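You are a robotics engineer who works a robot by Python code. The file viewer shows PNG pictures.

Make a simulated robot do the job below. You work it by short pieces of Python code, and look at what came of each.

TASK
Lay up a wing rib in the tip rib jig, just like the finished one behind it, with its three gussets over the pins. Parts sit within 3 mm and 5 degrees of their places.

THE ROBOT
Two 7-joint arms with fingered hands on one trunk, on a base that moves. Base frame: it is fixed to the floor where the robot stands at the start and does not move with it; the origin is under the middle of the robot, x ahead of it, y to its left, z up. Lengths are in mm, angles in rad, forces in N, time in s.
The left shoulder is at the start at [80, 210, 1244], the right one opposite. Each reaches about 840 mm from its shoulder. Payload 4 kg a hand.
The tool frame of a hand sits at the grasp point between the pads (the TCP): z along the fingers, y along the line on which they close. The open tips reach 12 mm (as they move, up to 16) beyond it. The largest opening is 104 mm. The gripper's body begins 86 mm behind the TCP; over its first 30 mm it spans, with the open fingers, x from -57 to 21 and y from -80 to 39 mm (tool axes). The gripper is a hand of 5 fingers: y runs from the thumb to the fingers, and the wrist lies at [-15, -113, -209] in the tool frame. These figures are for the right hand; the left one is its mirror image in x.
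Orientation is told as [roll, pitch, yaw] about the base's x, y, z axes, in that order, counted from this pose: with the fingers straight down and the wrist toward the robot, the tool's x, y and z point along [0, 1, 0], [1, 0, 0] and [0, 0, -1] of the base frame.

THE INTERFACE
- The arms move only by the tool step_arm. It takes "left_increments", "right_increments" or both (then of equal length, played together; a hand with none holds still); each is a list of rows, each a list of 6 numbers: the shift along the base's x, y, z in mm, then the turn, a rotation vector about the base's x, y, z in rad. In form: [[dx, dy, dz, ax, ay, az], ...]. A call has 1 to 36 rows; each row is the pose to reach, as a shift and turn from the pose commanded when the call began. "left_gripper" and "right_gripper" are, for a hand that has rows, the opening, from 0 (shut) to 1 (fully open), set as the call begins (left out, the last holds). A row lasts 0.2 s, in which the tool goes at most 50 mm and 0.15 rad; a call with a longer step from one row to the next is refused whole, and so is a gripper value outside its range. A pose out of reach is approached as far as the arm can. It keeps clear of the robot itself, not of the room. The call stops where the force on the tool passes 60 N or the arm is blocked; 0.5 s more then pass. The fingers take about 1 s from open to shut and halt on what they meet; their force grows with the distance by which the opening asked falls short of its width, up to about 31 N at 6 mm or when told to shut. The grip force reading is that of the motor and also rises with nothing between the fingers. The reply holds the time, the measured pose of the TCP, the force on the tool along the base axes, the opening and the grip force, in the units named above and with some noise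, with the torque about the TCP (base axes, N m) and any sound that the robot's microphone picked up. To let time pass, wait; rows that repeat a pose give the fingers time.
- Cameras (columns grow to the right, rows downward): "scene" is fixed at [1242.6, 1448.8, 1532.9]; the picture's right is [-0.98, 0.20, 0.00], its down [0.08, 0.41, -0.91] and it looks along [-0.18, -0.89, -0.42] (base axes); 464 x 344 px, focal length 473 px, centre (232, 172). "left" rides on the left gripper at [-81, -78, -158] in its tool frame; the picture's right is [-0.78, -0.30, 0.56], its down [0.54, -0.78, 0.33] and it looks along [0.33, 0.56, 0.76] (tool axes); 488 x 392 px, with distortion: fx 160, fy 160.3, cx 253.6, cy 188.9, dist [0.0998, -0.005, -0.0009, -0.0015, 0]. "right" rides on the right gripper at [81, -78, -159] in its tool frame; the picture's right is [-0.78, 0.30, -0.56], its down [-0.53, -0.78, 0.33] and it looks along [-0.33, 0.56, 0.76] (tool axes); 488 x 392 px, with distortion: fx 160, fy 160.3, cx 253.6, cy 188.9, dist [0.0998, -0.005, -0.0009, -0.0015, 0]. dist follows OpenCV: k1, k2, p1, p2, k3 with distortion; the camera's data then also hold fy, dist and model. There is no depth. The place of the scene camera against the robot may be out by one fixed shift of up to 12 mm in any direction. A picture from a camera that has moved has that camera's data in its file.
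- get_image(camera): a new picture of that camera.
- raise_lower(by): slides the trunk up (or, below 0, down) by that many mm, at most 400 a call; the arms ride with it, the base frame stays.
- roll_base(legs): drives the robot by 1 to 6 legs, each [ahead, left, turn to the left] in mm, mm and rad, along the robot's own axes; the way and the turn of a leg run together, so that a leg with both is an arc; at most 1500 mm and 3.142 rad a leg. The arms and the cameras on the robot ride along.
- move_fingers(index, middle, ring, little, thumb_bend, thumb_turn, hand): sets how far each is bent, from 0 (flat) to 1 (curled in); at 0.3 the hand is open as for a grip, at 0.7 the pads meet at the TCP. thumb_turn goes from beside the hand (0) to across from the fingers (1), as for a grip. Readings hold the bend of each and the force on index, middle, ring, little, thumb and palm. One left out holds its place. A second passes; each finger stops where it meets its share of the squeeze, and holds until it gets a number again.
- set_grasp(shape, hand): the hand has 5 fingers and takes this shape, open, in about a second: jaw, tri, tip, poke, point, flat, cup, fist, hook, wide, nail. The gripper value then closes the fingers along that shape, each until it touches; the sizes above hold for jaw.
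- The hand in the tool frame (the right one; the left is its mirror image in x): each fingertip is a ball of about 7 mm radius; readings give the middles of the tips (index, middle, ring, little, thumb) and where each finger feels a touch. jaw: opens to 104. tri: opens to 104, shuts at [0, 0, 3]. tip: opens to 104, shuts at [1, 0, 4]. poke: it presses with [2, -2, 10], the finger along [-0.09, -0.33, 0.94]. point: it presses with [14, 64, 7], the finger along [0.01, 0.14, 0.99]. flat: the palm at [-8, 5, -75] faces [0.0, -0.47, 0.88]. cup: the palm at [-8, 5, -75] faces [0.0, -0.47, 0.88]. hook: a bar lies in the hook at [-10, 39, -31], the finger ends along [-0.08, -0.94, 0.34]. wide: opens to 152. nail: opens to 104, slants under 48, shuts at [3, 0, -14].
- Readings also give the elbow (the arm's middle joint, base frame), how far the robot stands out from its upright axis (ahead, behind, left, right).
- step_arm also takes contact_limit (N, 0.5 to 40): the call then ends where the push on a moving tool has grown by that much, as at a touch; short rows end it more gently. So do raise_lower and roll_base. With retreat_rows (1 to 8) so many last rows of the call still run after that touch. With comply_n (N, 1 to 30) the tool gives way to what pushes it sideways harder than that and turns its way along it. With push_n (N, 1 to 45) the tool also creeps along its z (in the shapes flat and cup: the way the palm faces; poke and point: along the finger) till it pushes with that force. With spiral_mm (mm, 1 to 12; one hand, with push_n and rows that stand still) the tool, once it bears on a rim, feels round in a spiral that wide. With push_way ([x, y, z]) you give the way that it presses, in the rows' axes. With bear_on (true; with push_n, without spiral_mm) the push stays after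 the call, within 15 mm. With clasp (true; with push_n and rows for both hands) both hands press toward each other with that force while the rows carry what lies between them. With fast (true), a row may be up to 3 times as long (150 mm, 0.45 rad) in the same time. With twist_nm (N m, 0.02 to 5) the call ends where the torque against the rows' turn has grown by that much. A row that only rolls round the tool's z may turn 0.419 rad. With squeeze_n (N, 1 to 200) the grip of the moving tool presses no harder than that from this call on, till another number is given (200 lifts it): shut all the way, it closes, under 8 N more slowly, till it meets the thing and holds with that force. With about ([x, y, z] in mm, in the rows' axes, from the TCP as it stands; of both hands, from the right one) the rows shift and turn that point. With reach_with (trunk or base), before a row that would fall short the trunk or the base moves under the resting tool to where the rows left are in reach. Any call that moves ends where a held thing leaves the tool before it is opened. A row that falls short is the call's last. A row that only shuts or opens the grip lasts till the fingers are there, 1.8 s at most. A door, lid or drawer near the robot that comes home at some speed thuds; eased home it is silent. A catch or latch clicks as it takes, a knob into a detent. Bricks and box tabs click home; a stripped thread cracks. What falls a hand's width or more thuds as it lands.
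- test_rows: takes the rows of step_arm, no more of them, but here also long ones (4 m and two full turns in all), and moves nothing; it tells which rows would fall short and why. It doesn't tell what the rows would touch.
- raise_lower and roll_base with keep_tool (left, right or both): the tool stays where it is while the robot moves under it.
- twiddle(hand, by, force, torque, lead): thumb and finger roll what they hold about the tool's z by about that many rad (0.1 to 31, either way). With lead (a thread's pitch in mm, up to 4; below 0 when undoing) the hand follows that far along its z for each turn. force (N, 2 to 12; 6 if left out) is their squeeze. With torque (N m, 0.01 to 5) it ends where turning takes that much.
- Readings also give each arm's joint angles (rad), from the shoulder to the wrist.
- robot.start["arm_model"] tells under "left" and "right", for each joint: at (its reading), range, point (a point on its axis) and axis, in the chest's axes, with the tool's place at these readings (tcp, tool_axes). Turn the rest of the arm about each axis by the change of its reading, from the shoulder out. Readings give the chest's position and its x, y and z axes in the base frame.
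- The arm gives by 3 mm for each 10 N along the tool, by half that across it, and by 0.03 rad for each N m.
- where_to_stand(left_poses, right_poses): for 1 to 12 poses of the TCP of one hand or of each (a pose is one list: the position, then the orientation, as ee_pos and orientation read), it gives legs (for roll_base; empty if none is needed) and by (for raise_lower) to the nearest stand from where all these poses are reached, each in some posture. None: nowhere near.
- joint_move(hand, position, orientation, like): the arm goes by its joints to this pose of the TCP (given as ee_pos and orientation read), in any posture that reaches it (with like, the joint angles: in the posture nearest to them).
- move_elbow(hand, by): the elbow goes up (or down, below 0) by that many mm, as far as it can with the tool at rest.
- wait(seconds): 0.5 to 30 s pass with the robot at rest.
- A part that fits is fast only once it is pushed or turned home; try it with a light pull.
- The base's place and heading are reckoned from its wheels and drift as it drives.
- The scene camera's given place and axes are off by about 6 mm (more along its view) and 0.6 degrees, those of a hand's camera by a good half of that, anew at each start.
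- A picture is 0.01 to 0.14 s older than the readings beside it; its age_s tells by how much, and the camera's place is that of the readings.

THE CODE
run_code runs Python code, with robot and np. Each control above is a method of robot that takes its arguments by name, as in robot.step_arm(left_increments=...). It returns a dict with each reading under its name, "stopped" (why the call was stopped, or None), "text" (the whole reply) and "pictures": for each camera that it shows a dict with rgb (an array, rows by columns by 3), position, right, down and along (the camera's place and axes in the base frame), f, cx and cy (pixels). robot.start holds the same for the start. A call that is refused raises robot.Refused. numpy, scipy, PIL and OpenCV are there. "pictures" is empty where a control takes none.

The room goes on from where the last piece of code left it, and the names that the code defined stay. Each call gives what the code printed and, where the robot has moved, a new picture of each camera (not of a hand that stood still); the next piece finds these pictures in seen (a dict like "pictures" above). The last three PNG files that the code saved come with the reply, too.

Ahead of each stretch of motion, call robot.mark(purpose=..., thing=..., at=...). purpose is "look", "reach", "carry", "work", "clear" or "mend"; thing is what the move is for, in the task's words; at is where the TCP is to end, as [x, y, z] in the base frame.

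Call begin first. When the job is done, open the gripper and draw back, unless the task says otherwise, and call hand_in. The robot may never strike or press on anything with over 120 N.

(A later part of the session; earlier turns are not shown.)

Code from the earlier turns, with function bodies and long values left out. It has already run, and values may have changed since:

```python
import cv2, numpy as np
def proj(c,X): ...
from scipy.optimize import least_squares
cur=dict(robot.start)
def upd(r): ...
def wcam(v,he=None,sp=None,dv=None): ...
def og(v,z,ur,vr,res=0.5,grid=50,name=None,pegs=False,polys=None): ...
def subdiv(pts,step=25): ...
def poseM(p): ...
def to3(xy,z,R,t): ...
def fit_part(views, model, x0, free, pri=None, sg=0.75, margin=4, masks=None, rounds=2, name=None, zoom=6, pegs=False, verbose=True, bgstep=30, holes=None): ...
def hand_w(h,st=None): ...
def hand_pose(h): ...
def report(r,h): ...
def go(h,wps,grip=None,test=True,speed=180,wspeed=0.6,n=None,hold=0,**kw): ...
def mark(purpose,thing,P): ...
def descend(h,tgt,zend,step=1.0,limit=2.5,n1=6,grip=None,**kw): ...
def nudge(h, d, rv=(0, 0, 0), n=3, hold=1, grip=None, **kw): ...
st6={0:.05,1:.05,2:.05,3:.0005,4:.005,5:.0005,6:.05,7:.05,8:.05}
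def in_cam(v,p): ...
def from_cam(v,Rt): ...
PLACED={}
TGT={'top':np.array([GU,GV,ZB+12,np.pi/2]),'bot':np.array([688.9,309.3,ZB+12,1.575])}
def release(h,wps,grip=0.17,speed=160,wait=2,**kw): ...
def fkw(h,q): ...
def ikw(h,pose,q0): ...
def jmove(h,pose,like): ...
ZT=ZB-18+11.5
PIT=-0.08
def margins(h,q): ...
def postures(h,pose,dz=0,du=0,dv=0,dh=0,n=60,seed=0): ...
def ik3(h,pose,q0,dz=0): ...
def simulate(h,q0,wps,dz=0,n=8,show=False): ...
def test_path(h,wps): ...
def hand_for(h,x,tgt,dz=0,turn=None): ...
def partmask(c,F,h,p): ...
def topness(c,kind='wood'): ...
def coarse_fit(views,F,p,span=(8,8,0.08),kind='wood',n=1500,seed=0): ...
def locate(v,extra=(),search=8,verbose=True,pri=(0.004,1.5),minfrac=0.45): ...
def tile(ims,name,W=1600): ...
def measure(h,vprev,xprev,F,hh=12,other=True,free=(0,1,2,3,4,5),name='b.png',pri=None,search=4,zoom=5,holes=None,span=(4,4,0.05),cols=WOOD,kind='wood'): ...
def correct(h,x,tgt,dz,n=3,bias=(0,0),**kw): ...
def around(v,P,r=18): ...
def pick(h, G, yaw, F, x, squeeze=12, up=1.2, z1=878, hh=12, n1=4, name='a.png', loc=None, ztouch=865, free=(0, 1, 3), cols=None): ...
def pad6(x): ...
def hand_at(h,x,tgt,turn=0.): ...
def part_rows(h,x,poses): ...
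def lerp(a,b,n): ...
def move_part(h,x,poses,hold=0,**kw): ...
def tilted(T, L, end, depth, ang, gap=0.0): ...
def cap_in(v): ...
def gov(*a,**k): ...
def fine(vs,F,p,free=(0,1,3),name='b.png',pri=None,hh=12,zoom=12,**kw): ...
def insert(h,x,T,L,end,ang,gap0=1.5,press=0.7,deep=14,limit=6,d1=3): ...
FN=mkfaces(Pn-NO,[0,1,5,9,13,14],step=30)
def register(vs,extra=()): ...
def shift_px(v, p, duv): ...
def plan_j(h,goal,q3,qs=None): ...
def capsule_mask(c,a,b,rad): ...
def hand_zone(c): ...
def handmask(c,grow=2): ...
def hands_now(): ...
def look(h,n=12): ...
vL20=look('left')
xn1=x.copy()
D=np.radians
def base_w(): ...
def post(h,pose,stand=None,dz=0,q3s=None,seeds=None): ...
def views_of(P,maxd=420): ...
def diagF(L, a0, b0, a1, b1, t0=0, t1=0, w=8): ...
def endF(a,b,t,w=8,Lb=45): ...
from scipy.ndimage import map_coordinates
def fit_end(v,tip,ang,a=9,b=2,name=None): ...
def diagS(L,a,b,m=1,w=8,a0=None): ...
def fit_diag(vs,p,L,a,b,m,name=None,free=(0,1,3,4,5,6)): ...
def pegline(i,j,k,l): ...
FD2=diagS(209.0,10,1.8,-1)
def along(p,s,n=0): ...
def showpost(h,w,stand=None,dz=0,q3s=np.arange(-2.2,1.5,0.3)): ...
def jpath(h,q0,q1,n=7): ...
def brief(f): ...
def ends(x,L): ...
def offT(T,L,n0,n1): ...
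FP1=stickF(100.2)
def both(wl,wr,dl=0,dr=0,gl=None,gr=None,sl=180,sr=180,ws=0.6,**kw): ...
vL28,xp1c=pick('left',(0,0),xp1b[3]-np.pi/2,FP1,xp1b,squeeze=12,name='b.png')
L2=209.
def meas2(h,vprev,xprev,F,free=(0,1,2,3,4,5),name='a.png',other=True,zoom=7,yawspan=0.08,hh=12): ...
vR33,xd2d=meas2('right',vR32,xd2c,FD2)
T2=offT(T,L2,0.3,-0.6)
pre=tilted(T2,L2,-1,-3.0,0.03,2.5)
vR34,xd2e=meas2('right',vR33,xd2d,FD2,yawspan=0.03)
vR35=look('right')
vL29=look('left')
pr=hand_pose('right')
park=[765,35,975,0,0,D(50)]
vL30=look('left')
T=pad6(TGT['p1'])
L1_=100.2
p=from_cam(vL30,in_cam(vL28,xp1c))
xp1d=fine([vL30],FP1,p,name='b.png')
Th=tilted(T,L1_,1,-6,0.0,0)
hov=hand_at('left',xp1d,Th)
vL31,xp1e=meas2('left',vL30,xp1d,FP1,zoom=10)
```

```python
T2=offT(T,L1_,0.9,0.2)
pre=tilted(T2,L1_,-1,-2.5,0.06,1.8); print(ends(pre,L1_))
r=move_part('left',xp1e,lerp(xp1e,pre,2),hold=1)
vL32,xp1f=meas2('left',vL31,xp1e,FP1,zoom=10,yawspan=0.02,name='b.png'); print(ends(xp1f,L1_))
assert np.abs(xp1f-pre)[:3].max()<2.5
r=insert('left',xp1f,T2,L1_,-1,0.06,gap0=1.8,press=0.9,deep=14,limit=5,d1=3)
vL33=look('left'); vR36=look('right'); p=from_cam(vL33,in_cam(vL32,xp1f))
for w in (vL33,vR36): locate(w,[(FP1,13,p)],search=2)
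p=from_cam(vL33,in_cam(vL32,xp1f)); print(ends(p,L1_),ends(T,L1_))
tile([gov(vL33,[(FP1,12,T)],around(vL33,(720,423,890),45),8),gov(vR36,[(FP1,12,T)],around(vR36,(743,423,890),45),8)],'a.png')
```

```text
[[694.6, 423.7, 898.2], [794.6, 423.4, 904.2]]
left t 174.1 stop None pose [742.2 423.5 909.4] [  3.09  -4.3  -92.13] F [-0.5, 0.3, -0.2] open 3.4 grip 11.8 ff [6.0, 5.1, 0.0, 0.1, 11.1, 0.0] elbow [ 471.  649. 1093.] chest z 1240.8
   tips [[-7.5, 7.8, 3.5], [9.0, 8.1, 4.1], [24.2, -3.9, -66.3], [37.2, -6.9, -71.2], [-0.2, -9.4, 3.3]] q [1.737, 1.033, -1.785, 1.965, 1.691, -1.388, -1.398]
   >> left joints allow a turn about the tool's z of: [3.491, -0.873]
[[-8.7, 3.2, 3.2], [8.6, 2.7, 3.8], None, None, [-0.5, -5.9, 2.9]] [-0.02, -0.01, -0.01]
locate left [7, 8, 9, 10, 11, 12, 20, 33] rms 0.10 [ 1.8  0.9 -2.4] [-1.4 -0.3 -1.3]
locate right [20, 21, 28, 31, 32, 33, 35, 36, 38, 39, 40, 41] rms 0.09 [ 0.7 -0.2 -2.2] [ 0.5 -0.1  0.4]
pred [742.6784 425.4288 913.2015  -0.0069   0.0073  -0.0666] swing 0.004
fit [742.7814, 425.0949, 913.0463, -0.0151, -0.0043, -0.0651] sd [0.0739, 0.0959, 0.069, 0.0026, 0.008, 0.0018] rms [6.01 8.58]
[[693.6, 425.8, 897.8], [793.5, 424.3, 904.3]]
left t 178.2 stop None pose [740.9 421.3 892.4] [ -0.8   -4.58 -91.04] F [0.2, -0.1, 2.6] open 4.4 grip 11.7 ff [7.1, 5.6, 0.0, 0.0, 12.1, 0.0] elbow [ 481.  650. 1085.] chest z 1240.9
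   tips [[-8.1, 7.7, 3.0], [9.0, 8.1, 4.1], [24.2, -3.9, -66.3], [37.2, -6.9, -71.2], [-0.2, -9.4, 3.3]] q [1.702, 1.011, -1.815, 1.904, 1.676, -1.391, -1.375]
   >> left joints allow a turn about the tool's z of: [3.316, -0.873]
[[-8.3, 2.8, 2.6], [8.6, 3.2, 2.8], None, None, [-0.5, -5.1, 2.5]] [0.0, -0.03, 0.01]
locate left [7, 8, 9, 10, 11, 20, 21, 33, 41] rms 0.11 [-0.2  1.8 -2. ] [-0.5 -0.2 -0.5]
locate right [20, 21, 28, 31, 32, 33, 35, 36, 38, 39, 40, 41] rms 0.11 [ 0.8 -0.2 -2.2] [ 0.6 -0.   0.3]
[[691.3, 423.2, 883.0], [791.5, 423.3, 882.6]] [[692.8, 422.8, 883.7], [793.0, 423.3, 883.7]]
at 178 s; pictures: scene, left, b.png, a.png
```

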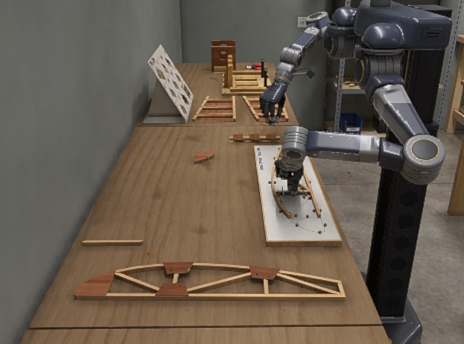

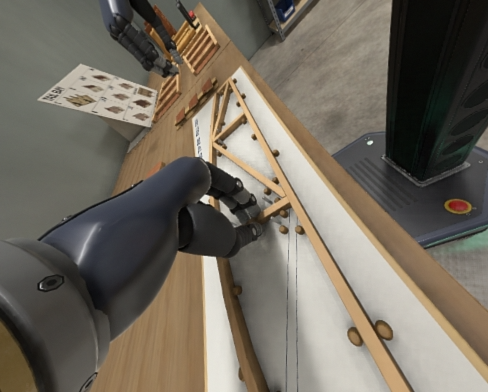

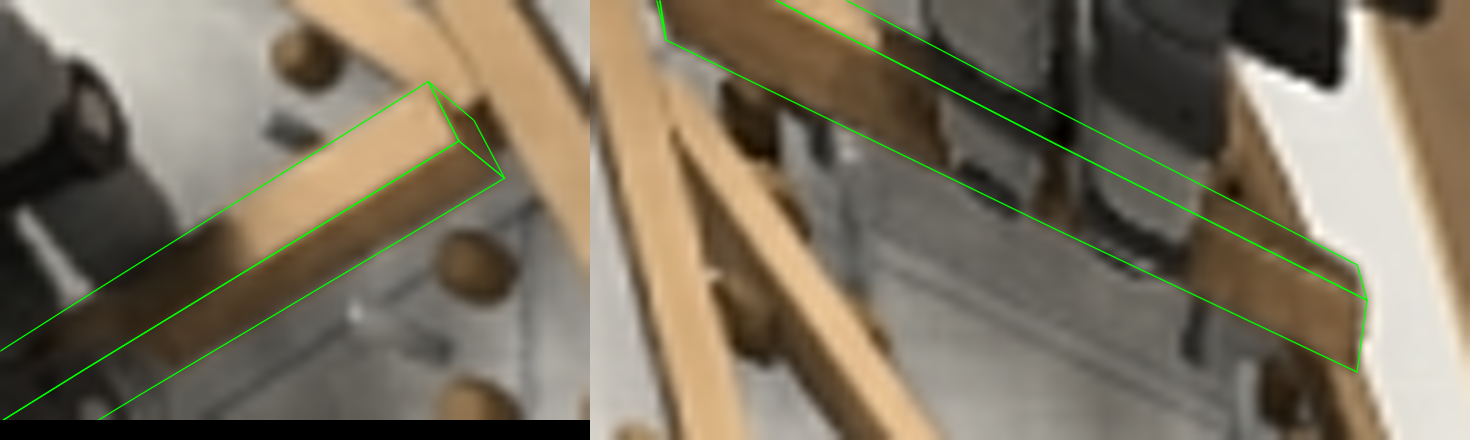

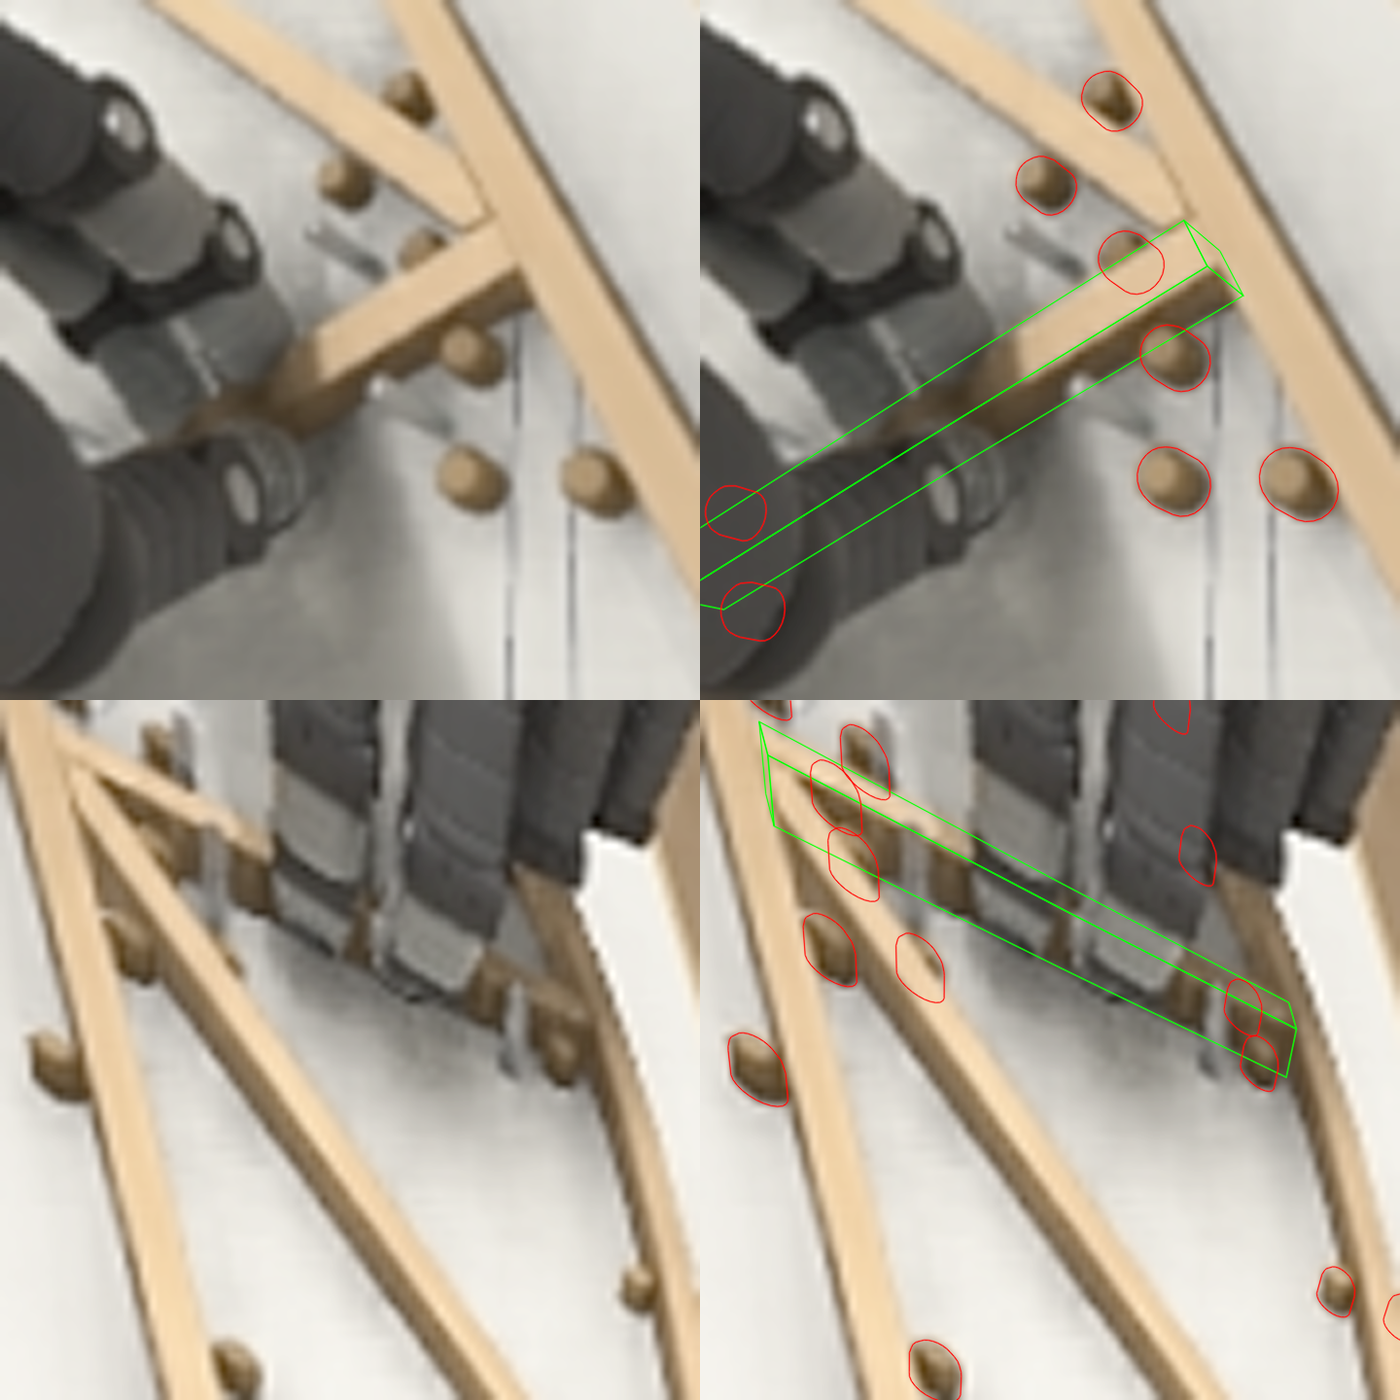

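```python
PLACED['p1']=(FP1,12,TGT['p1'])
pl=hand_pose('left')
mark('clear','front post',[pl[0],pl[1],928])
r=release('left',[[pl[0]+0.5,pl[1],928,*pl[3:]]],grip=0.13,speed=130,wait=2)
vL34=look('left'); locate(vL34,search=2)
GN=(-4.3,8.8); gN=along(xn1,*GN); yN=xn1[3]-np.pi+D(10); print(gN,np.degrees(yN))
mark('reach','nose block',[*gN,876])
r=go('left',[[800,370,958,0,-0.05,D(-88)],[gN[0]-20,gN[1]+18,940,0,0,yN],[*gN,908,0,0,yN]],grip=0.86,speed=200)
vL35=look('left')
xn2=fit_part([vL35],lambda x,k:(FN,12,x),xn1,{i:st6[i] for i in (0,1,3)},sg=0.62,name='a.png',margin=4,zoom=8,rounds=3); print(xn1)
gov(vL34,[(FP1,12,TGT['p1'])],around(vL34,(720,423,890),45),8,name='b.png')
```

```text
left t 180.3 stop None pose [741.6 423.5 927.5] [ -0.8   -4.58 -91.04] F [0.7, 0.4, 0.1] open 11.1 grip 0.1 ff [0.1, 0.0, 0.0, 0.1, 0.0, 0.0] elbow [ 484.  657. 1097.] chest z 1240.9
   tips [[-8.1, 13.2, 3.8], [8.8, 13.1, 3.7], [25.2, -7.9, -58.6], [37.1, -8.8, -65.3], [-0.4, -15.3, 2.9]] q [1.679, 1.073, -1.731, 1.962, 1.751, -1.428, -1.304]
   >> left joints allow a turn about the tool's z of: [2.793, -0.873]
locate left [7, 8, 9, 10, 11, 12, 20, 33, 41] rms 0.11 [-1.9 -0.2 -3.2] [ 0.2 -0.  -0.5]
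[1033.4456  102.7255] -79.06547346841947
left t 184.6 stop None pose [1034.2  100.7  906.3] [  0.29   0.46 -79.18] F [0.1, -0.1, 0.0] open 88.5 grip 0.2 ff [0.1, 0.1, 0.0, 0.0, 0.1, 0.1] elbow [ 811.  423. 1135.] chest z 1242.7
   tips [[-9.3, 52.1, 4.2], [9.0, 52.1, 3.8], [24.3, -6.1, -55.6], [35.9, -8.3, -60.6], [0.0, -53.1, 2.9]] q [0.019, 1.218, -1.307, 0.749, 1.597, -1.005, -0.833]
   >> left joints allow a turn about the tool's z of: [0.349, -2.443]
fit [1040.2248, 109.3529, 877.2398, 1.6288, 0.0, 0.0] sd [0.0498, 0.056, 0.0017] rms [14.39]
[1042.1743  107.1684  877.2398    1.5871    0.        0.    ]
at 185 s; pictures: scene, left, a.png, b.png
```

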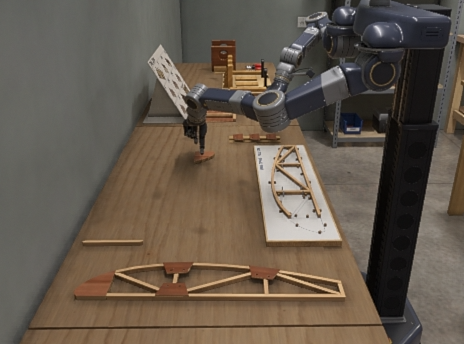

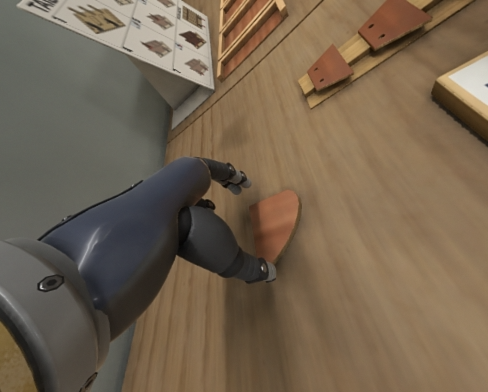

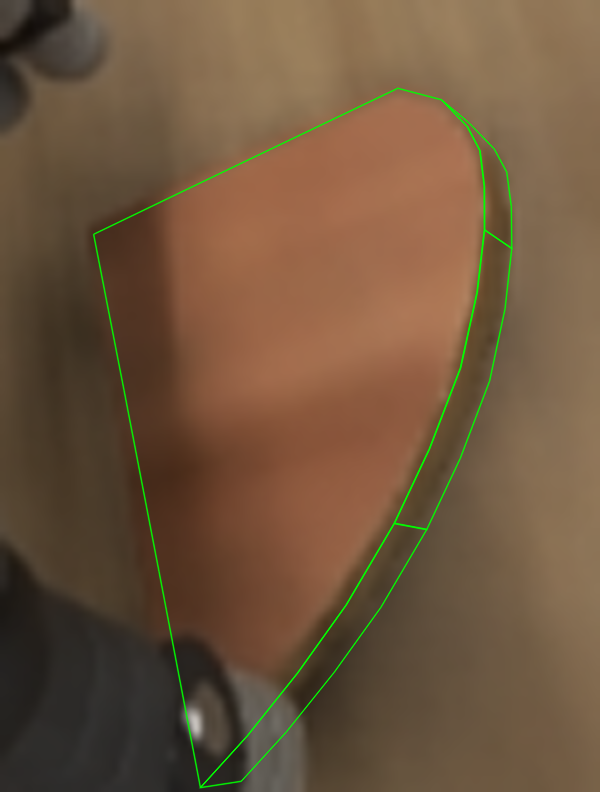

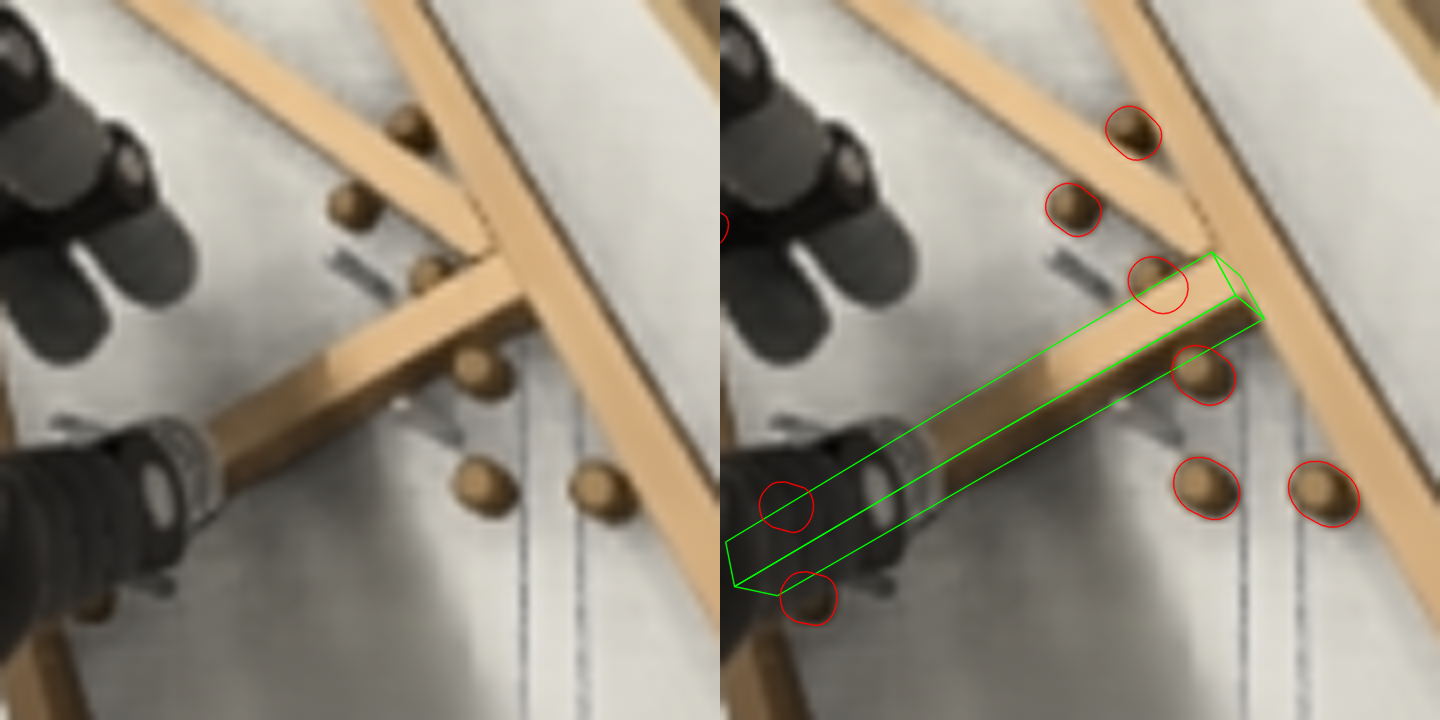

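```python
def redimg(c,k=1.33): im=c['f32']; return im[...,0]-k*im[...,1]
def poly_samples(P,step=1.5,skip=1.5):
    out=[]
    for i in range(len(P)):
        a,b=P[i],P[(i+1)%len(P)]; L=np.linalg.norm(b-a); n=max(1,int(L/step))
        out+=[(i,(k+.5)/n) for k in range(n)]
    return np.array([o[0] for o in out]),np.array([o[1] for o in out])
def edgefit(vs,poly,x0,free,pri=None,name=None,zoom=8,win=(4,3,2.5,2.5),thr=5,verbose=True,pose=lambda x,k:x[:6],masks=None,steps=None):
    # poly(x)-> ccw outline of the red top face
    x=np.array(x0,float); cs=[wcam(v) for v in vs]; RI=[redimg(c) for c in cs]; HMK=[handmask(c,1) for c in cs]
    P0=poly(x); ii,tt=poly_samples(P0)
    def pts(x,k):
        P=poly(x); a=P[ii]; b=P[(ii+1)%len(P)]; return a+(b-a)*tt[:,None],(b-a)/np.linalg.norm(b-a,axis=1)[:,None]
    for w in win:
        obs=[]
        for k,c in enumerate(cs):
            q,t=pts(x,k); R_,t_=poseM(pose(x,k)); uv=proj(c,to3(q,0,R_,t_)); tg=proj(c,to3(q+t*0.5,0,R_,t_))-uv; tg/=np.linalg.norm(tg,axis=1)[:,None]+1e-9
            n=np.c_[-tg[:,1],tg[:,0]]; o=proj(c,to3(q+np.c_[t[:,1],-t[:,0]]*0.5,0,R_,t_))-uv; n*=np.sign((n*o).sum(1))[:,None]
            s=np.arange(-w-1.5,w+1.51,0.25); X=uv[:,None,None]+n[:,None,None]*s[None,:,None,None]+tg[:,None,None]*np.array([-.7,0,.7])[None,None,:,None]
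            pr=map_coordinates(RI[k],[X[...,1],X[...,0]],order=3,mode='nearest').mean(2); bad=map_coordinates((HMK[k]|(masks[k]>0 if masks and masks[k] is not None else False)).astype(np.uint8),[X[...,1],X[...,0]],order=0,cval=1).max(2)
            g=-np.gradient(pr,0.25,axis=1); O=[]
            for j in range(len(q)):
                gi=np.where(np.abs(s)<=w,g[j]*np.exp(-(s/(1.5*w))**2),-9); m=gi.argmax(); sel=np.abs(s-s[m])<=1.26
                if bad[j][np.abs(s-s[m])<=1.6].any(): continue
                wg=np.maximum(g[j][sel]-0.25*g[j][m],0); con=g[j][sel].sum()*0.25
                if con<thr or wg.sum()<=0: continue
                O.append((j,*(uv[j]+n[j]*(wg*s[sel]).sum()/wg.sum()),*n[j],min(1,con/20)))
            obs.append(np.array(O).reshape(-1,6))
        def f(d):
            y=x.copy(); y[list(free)]+=d; out=[]
            for k,(c,O) in enumerate(zip(cs,obs)):
                q,_=pts(y,k); uv=proj(c,to3(q[O[:,0].astype(int)],0,*poseM(pose(y,k)))); out.append(((uv-O[:,1:3])*O[:,3:5]).sum(1)*O[:,5]/0.3)
            return np.concatenate(out+[[(y[i]-m)/sd for i,(m,sd) in (pri or {}).items()]])
        o=least_squares(f,np.zeros(len(free)),loss='cauchy',f_scale=1.2*w/2.5,x_scale=[0.02 if i in(3,4,5) else 1 for i in free]); x[list(free)]+=o.x
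    sd=np.sqrt(np.diag(np.linalg.inv(o.jac.T@o.jac+1e-9*np.eye(len(free)))))
    if verbose: print('edge',np.round(x,4).tolist(),'sd',np.round(sd,3).tolist(),'n',[len(O) for O in obs],'med %.2f'%(np.median(np.abs(o.fun))*0.3))
    if name:
        ims=[]
        for k,c in enumerate(cs):
            P=poly(x); q=proj(c,to3(subdiv(np.vstack([P,P[:1]]),8),0,*poseM(pose(x,k)))); lo=np.maximum(q.min(0).astype(int)-14,0); hi=q.max(0).astype(int)+14
            z=min(zoom,1000/(hi-lo).max()); im=cv2.resize(c['rgb'][lo[1]:hi[1],lo[0]:hi[0]],None,fx=z,fy=z,interpolation=cv2.INTER_CUBIC).copy()
            T_=lambda q:np.round(((q-lo+.5)*z-.5)*16).astype(np.int32); cv2.polylines(im,[T_(q)],True,(0,255,0),1,cv2.LINE_AA,4)
            for e in T_(obs[k][:,1:3]): cv2.circle(im,tuple(e.tolist()),24,(0,0,255),-1,cv2.LINE_AA,4)
            ims.append(im)
        tile(ims,name)
    edgefit.obs=obs; return x
PN=np.array([f[0] if i==0 else None for i,f in enumerate(FN[:1])][:1]+[q for f in FN[1:] for q in f[:-1]][:-2],float)
print(PN)
xn2=edgefit([vL35],lambda x:PN,xn1,(0,1,3),name='a.png')
edgefit([vL20],lambda x:PN,xn1,(0,1,3))
```

```text
[[-40.7 -13.7]
 [ 48.  -13.7]
 [ 43.3  -4.2]
 [ 37.4   6.1]
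 [ 30.8  16.3]
 [ 22.4  27. ]
 [ 14.3  35.5]
 [  5.   43.8]
 [ -4.5  49.9]
 [-13.   54.2]
 [-19.4  56.5]
 [-25.   57.8]
 [-29.5  57.3]
 [-35.6  55. ]
 [-40.8  49. ]]
edge [1042.6644, 107.5363, 877.2398, 1.5944, 0.0, 0.0] sd [0.103, 0.105, 0.003] n [153] med 0.13
edge [1045.0299, 105.8215, 877.2398, 1.5878, 0.0, 0.0] sd [0.148, 0.172, 0.005] n [152] med 0.16
at 185 s; pictures: a.png
```

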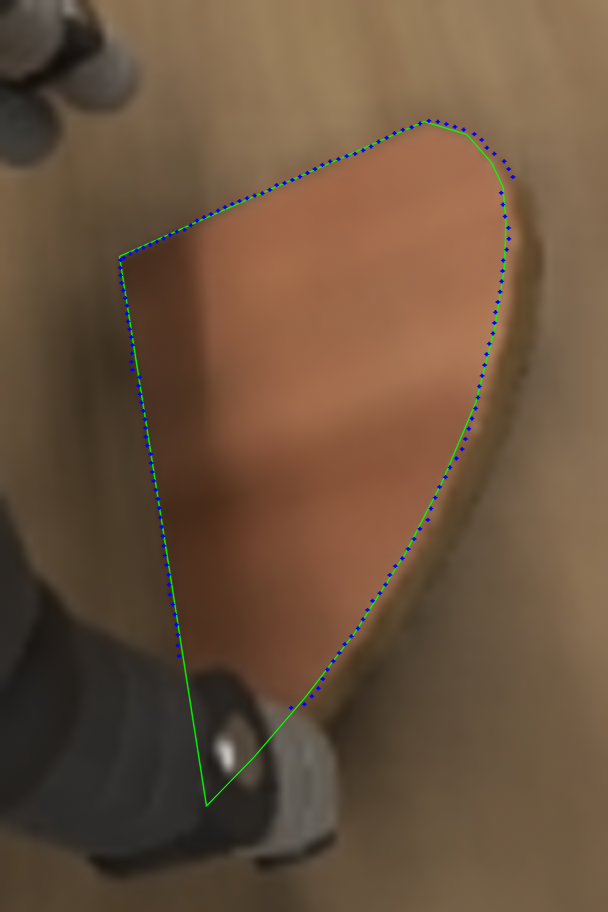

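```python
c=wcam(vL35); im=c['f32']
np.set_printoptions(linewidth=200)
y=222; xs=slice(290,308); Y=im@[.299,.587,.114]
print(np.round(Y[y,xs]).astype(int)); print(np.round((im[...,0]-im[...,1])[y,xs]).astype(int)); print(np.round((im[...,2]-Y)[y,xs]).astype(int))
xs=slice(244,260); print(np.round(Y[y,xs]).astype(int)); print(np.round((im[...,0]-im[...,1])[y,xs]).astype(int))
for k in (1.0,1.15):
    redimg.__defaults__=(k,)
    edgefit([vL35],lambda x:PN,xn1,(0,1,3),name='a.png'); edgefit([vL20],lambda x:PN,xn1,(0,1,3))
# a white/wood edge for the shift between brightness and colour
c=wcam(vL34); im=c['f32']; Y=im@[.299,.587,.114]; C=im[...,0]-im[...,2]
for y,x0 in ((300,335),(330,350)):
    print(np.round(Y[y,x0:x0+30]).astype(int)); print(np.round(C[y,x0:x0+30]).astype(int))
```

```text
[116 117 118 121 120  95  80  76  71  85  91  94  96  98 102 105 108 110]
[53 53 53 50 43 33 26 22 20 19 19 20 20 21 22 22 23 24]
[-42 -42 -42 -42 -40 -37 -33 -29 -26 -23 -23 -23 -24 -26 -26 -27 -28 -30]
[51 52 56 53 52 52 53 55 56 57 57 57 57 58 59 66]
[14 13 13 13 12 13 16 20 24 26 27 27 27 28 29 32]
edge [1041.6477, 108.1325, 877.2398, 1.5897, 0.0, 0.0] sd [0.086, 0.079, 0.003] n [152] med 0.23
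edge [1043.8173, 106.8721, 877.2398, 1.5852, 0.0, 0.0] sd [0.15, 0.141, 0.005] n [150] med 0.24
edge [1042.0684, 107.8172, 877.2398, 1.5934, 0.0, 0.0] sd [0.102, 0.095, 0.003] n [152] med 0.19
edge [1044.7556, 106.4463, 877.2398, 1.5913, 0.0, 0.0] sd [0.105, 0.126, 0.004] n [152] med 0.09
[209 209 209 207 207 206 206 203 201 203 202 196 190 186 184 183 180 159 166 169 169 168 168 168 167 166 167 167 154  99]
[12 12 12 12 12 12 12 12 12 12 12 11 10 10 11 16 28 47 65 74 78 78 78 78 78 77 76 73 65 51]
[206 204 200 197 196 194 197 187 126  91 102 112 116 111  91  68  62  79 116 131 156 168 168 169 170 172 172 172 172 173]
[13 13 12 12 11 12 15 22 33 45 55 61 63 62 56 46 36 29 30 42 58 69 75 77 78 79 80 80 80 80]
at 185 s; pictures: a.png
```

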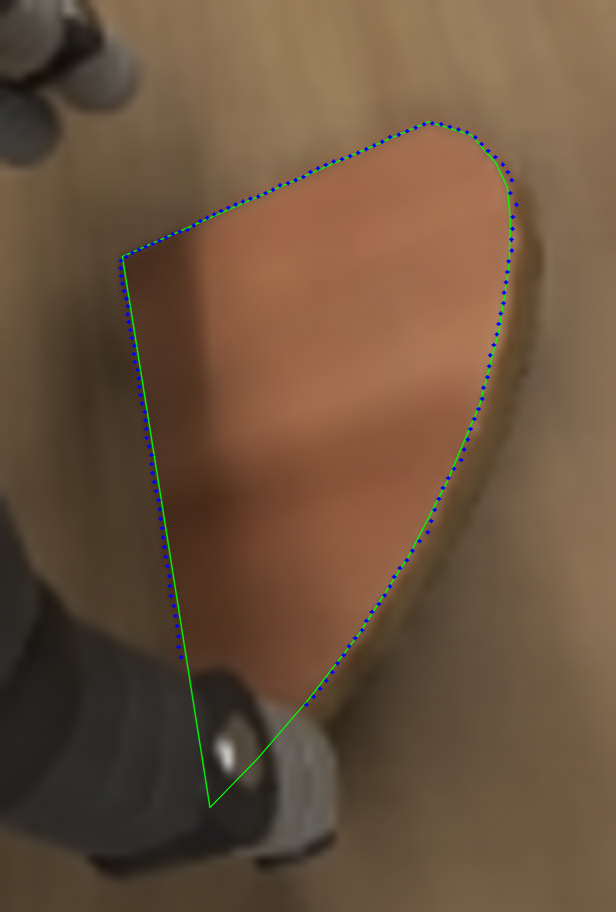

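```python
redimg.__defaults__=(1.0,)
xn2=pad6([1041.8,108.0,ZT,1.590]); gN=along(xn2,*GN); yN=xn2[3]-np.pi+D(10)
r=descend('left',[*gN,879,0,-0.012,yN],866,n1=4)
vL36=look('left'); xn3=edgefit([vL36],lambda x:PN,xn2,(0,1,3),name='b.png')
d=along(xn3,*GN)-hand_pose('left')[:2]; print('offset',d)
assert r['stopped'] and hand_pose('left')[2]<877 and np.abs(d).max()<4
r=nudge('left',[0.7*d[0],0.7*d[1],1.5],n=1,hold=4,grip=0,squeeze_n=8); print(r.get('left_touch'))
vL37=look('left'); xn4=edgefit([vL37],lambda x:PN,xn3,(0,1,3),name='a.png')
```

```text
left t 188.3 stop stopped in row 14 (left hand): the force on the tool changed by as much as was asked; the commanded pose now lies on the row's line, as far along as the tool got pose [1032.8  104.4  870.6] [ -0.06  -0.52 -79.13] F [-0.6, 0.3, 0.4] open 88.5 grip 0.1 ff [0.0, 0.3, 0.1, 0.0, 0.1, 0.2] elbow [ 807.  415. 1120.] chest z 1242.5
   tips [[-9.3, 52.1, 4.2], [9.0, 52.1, 3.8], [24.3, -6.1, -55.6], [35.9, -8.3, -60.6], [0.0, -53.1, 2.9]] q [0.009, 1.162, -1.311, 0.693, 1.625, -0.953, -0.915]
   >> left joints allow a turn about the tool's z of: [0.349, -2.269]
   >> stopped in row 14 (left hand): the force on the tool changed by as much as was asked; the commanded pose now lies on the row's line, as far along as the tool got
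edge [1041.0232, 108.3332, 877.2398, 1.5886, 0.0, 0.0] sd [0.083, 0.085, 0.003] n [137] med 0.19
offset [-0.4973 -0.5364]
left t 189.8 stop None pose [1032.2  104.   872.6] [ -0.06  -0.52 -79.13] F [0.5, -0.1, -0.6] open 65.7 grip 7.6 ff [2.3, 3.5, 0.1, 0.1, 5.5, 0.1] elbow [ 804.  423. 1122.] chest z 1242.5
   tips [[-9.1, 38.8, 3.7], [8.0, 42.7, 4.5], [24.4, -6.8, -58.4], [35.8, -7.7, -64.1], [0.0, -40.1, 2.6]] q [0.012, 1.162, -1.312, 0.7, 1.623, -0.953, -0.908]
   >> left joints allow a turn about the tool's z of: [0.349, -2.443]
[[-7.3, 32.5, 4.9], [9.7, 38.0, 3.5], None, None, [2.6, -35.3, 3.8]]
edge [1045.4941, 109.9946, 877.2398, 1.5075, 0.0, 0.0] sd [0.093, 0.134, 0.005] n [100] med 0.21
at 190 s; pictures: scene, left, b.png, a.png
```

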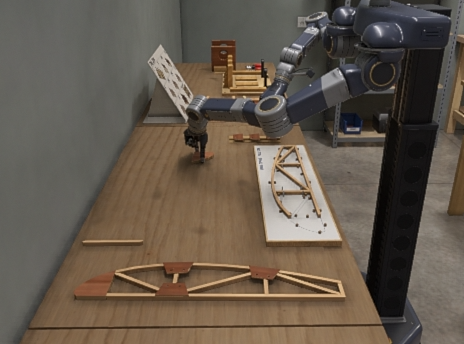

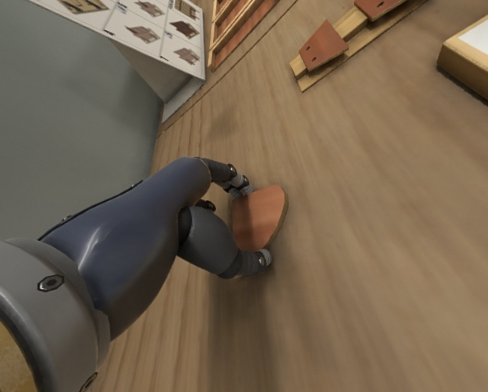

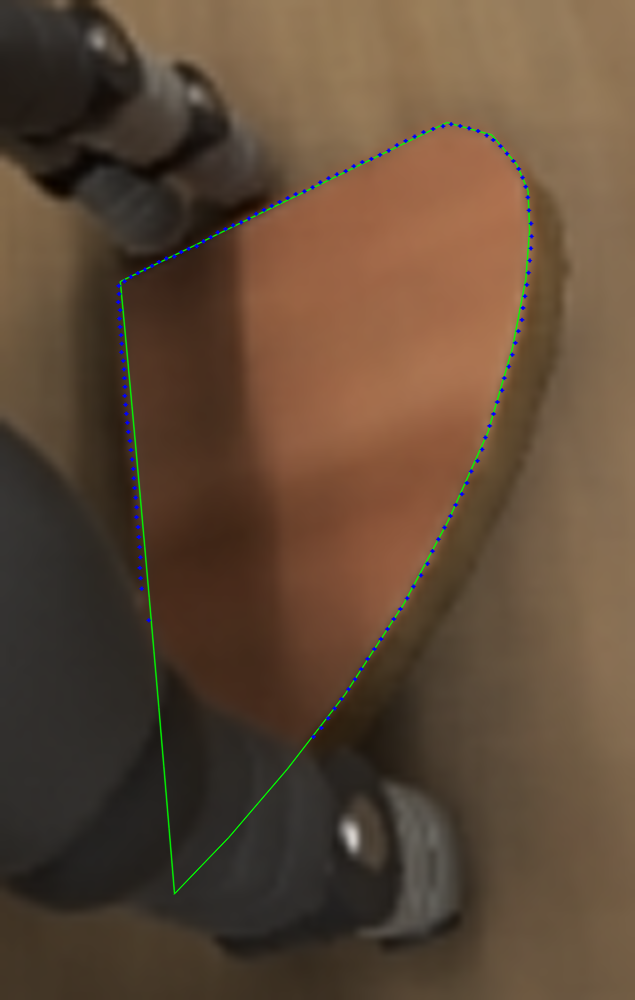

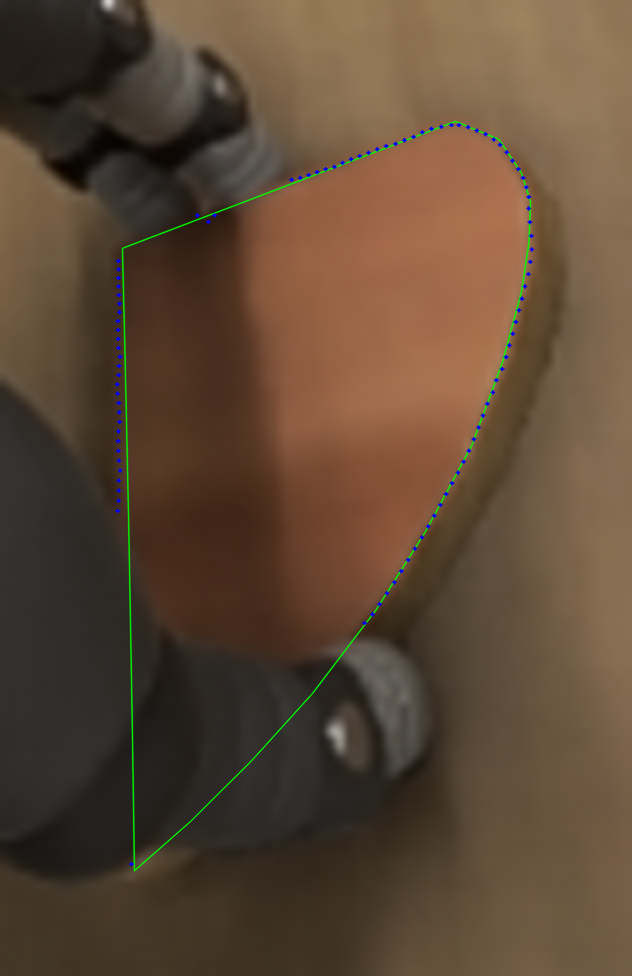

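```python
def tips_local(h,x):
    P,R=hand_w(h); Rb,tb=poseM(pad6(x)); t=np.array(cur[h+'_fingertips'])[[0,1,4]]; return np.round((t@R.T+P-tb)@Rb,1).tolist()
print(tips_local('left',xn4))
r=upd(robot.wait(seconds=2)); report(r,'left'); print(r.get('left_touch'))
vL38=look('left'); xn5=edgefit([vL38],lambda x:PN,xn4,(0,1,3),name='a.png'); print(tips_local('left',xn5))
```

```text
[[-46.7, 12.0, -8.0], [-46.2, -5.5, -8.8], [32.0, 23.0, -7.6]]
left t 191.8 stop None pose [1032.1  104.   872.6] [ -0.06  -0.4  -79.13] F [1.4, -0.1, 0.0] open 65.1 grip 7.7 ff [3.1, 4.2, 0.0, 0.0, 6.9, 0.1] elbow [ 805.  419. 1122.] chest z 1242.5
   tips [[-9.8, 38.1, 3.8], [7.3, 41.7, 4.0], [25.2, -4.0, -65.1], [38.1, -6.2, -70.1], [0.2, -41.0, 3.1]] q [0.012, 1.162, -1.312, 0.7, 1.623, -0.955, -0.908]
[[-7.0, 33.3, 3.4], [9.9, 36.9, 4.5], None, None, [2.0, -35.6, 2.8]]
edge [1045.235, 110.8962, 877.2398, 1.5143, 0.0, 0.0] sd [0.096, 0.14, 0.005] n [98] med 0.23
[[-47.0, 13.0, -8.2], [-46.4, -4.5, -8.4], [32.1, 22.6, -8.0]]
at 192 s; pictures: scene, a.png
```

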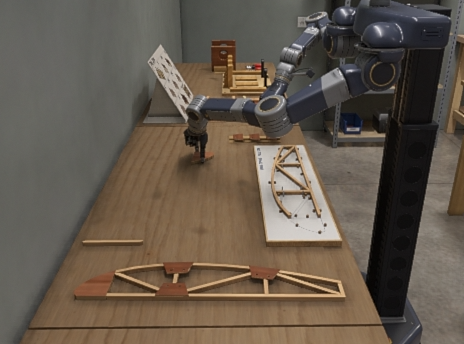

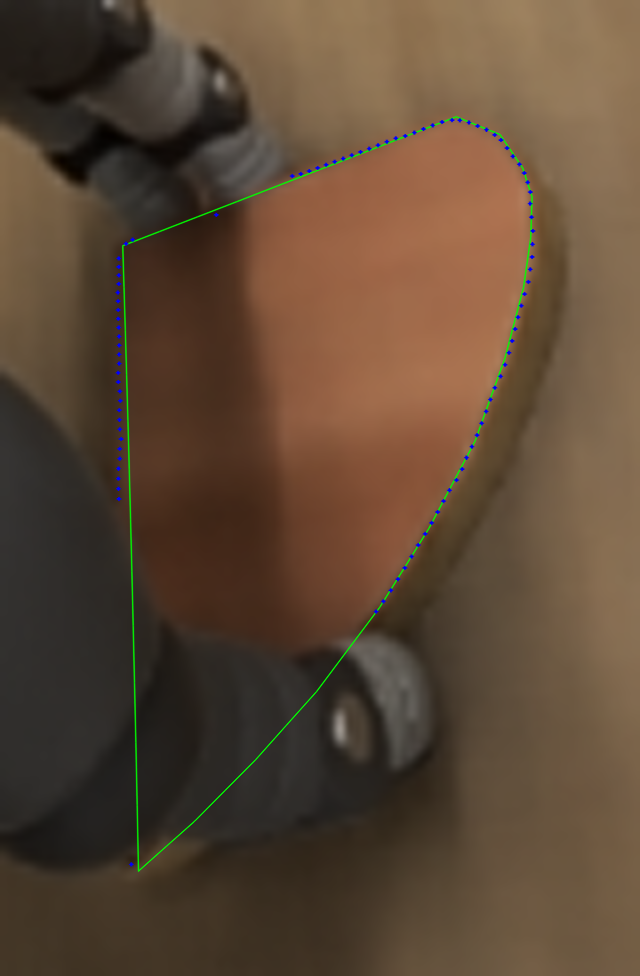

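```python
print([(a,b) for a,b,_ in views_of((1300,661,ZT))[:5]],[(a,b) for a,b,_ in views_of((1150,661,ZT))[:5]])
ims=[]
for a,b,v in views_of((1225,661,ZT))[:5]:
    im=og(v,ZT,(1135,1315),(640,682),res=0.2,grid=1000); cv2.putText(im,b,(5,20),0,0.6,(255,255,255),1); ims.append(im)
tile(ims,'a.png')
for stand in [(540,520),(560,520),(575,520),(590,530)]:
    print(stand)
    for dz in (0,-40):
        o=post('left',[1205,661,875,0,PIT,D(-90)],stand,dz,q3s=[-2,-1.4,-0.8]); print('  d1',dz,[(np.round(q,2).tolist(),round(float(m),2)) for m,q in o][1:2])
```

```text
[(0.6, 'vR2'), (0.32, 'vL2'), (0.29, 'S8'), (0.29, 'S9'), (0.29, 'S10')] [(0.65, 'vL4'), (0.64, 'vL5'), (0.6, 'vL3'), (0.52, 'vL16'), (0.44, 'vL2')]
(540, 520)
  d1 0 []
  d1 -40 []
(560, 520)
  d1 0 []
  d1 -40 [([0.19, 1.34, -1.4, 0.15, 2.1, -1.44, -1.73], 0.12)]
(575, 520)
  d1 0 [([0.23, 1.26, -1.4, 0.24, 2.08, -1.37, -1.74], 0.2)]
  d1 -40 [([0.31, 1.31, -1.4, 0.39, 2.05, -1.38, -1.62], 0.36)]
(590, 530)
  d1 0 [([0.33, 1.23, -1.4, 0.45, 2.02, -1.31, -1.63], 0.42)]
  d1 -40 [([0.38, 1.28, -1.4, 0.56, 2.01, -1.34, -1.54], 0.53)]
at 192 s; pictures: a.png
```

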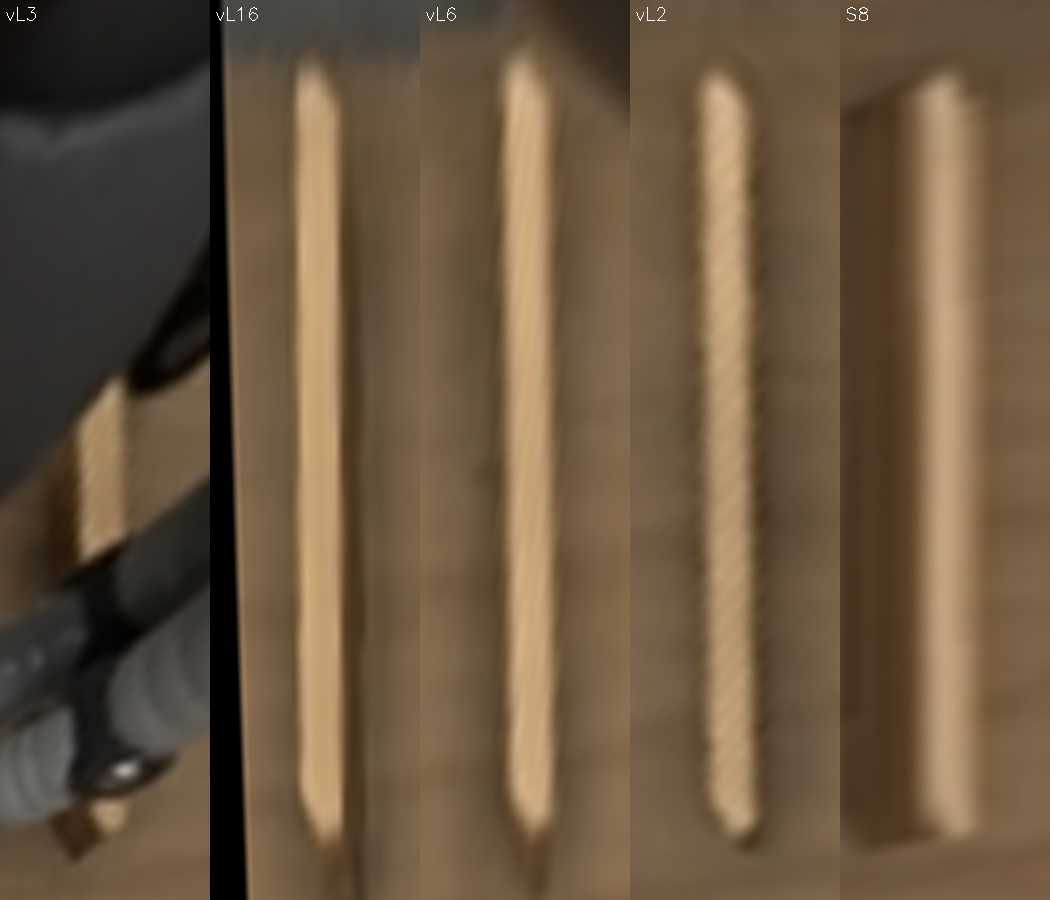

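```python
SB=np.array([590,520.]); T=pad6(TGT['nose']); xn5[4:]=0
Th=T.copy(); Th[2]+=62
hovB=hand_at('left',xn5,Th,turn=D(-87)); hovA=hovB.copy(); hovA[:2]-=SB-base_w(); print(hovB,hovA)
pl=hand_pose('left'); lift=np.array([pl[0]-30,pl[1]+15,950,*pl[3:5],pl[5]-0.05])
ql=simulate('left',cur['left_joint angles'],[pl,lift])[1]
for q3 in(-1.9,-2.0,-2.1):
    q1=ik3('left',hovA,np.array([0.33,1.21,q3,1.97,1.81,-1.26,-1.57])); print(q1); print(jpath('left',ql,q1[0]).tolist())
print(test_path('left',[lift,[820,200,965,0,0,D(-125)],hovA]))
```

```text
[716.3351 589.7502 953.1     -0.001   -0.007   -2.8953] [572.7651 258.0787 953.1     -0.001   -0.007   -2.8953]
(array([ 0.5046,  1.3741, -1.9   ,  2.2617,  1.8255, -1.1824, -1.2422]), True, array([ 778.1625,  556.6576, 1190.5107]))
[[1001.0, 119.0, 949.0], [945.0, 112.0, 955.0], [879.0, 117.0, 952.0], [807.0, 134.0, 947.0], [730.0, 164.0, 942.0], [651.0, 206.0, 942.0], [573.0, 258.0, 953.0]]
(array([ 0.4203,  1.5855, -2.    ,  2.2617,  1.9729, -0.9669, -1.3255]), True, array([ 794.9128,  536.1224, 1255.5375]))
[[1001.0, 119.0, 949.0], [950.0, 102.0, 966.0], [886.0, 100.0, 968.0], [812.0, 115.0, 961.0], [734.0, 148.0, 951.0], [653.0, 197.0, 946.0], [573.0, 258.0, 953.0]]
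(array([ 0.3314,  1.7563, -2.1   ,  2.2617,  2.1381, -0.7966, -1.442 ]), True, array([ 799.9354,  508.7835, 1308.0407]))
[[1001.0, 119.0, 949.0], [951.0, 92.0, 974.0], [885.0, 84.0, 979.0], [809.0, 98.0, 971.0], [730.0, 134.0, 957.0], [651.0, 190.0, 948.0], [573.0, 258.0, 953.0]]
every row is in reach
at 192 s; pictures: scene
```

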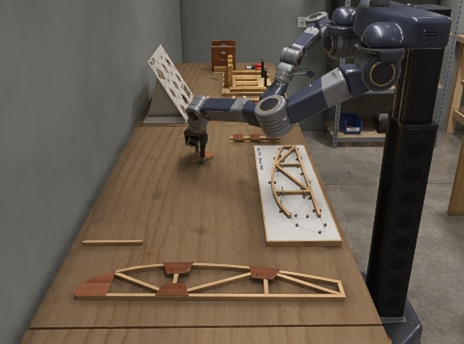

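```python
mark('carry','nose block',hand_at('left',xn5,T,turn=D(-87)))
lift=np.array([pl[0]-45,pl[1]+28,940,*pl[3:5],pl[5]-0.12])
r=go('left',[[pl[0]-2,pl[1]+1,895,*pl[3:]],lift],speed=110); print(r.get('left_touch'))
vL39=look('left'); p=from_cam(vL39,in_cam(vL38,xn5)); print(p)
xn6=edgefit([vL39],lambda x:PN,p,(0,1,3,4,5),name='a.png',pri={4:(p[4],0.03),5:(p[5],0.03)}); print(tips_local('left',xn6))
```

```text
left t 193.4 stop None pose [988.7 131.  940.6] [ -0.34  -0.74 -85.71] F [0.2, 0.1, -0.7] open 65.1 grip 8.4 ff [3.1, 4.1, 0.1, 0.1, 6.8, 0.0] elbow [ 802.  474. 1138.] chest z 1243.9
   tips [[-8.5, 38.6, 3.8], [7.3, 41.7, 4.0], [25.2, -4.0, -65.1], [38.1, -6.2, -70.1], [0.2, -41.0, 3.1]] q [0.218, 1.218, -1.34, 1.059, 1.611, -1.098, -0.806]
   >> left joints allow a turn about the tool's z of: [0.873, -3.142]
[[-7.0, 32.5, 3.6], [9.5, 37.3, 3.7], None, None, [2.0, -35.6, 2.5]]
[1002.0317  136.6374  944.0155    1.3983   -0.0018    0.0056]
edge [1002.5457, 135.7543, 944.0155, 1.4003, -0.0659, 0.0249] sd [0.175, 0.314, 0.032, 0.049, 0.015] n [70] med 0.04
[[-46.4, 12.2, -7.0], [-45.6, -3.8, -8.3], [32.9, 23.0, -4.7]]
at 193 s; pictures: scene, left, a.png
```

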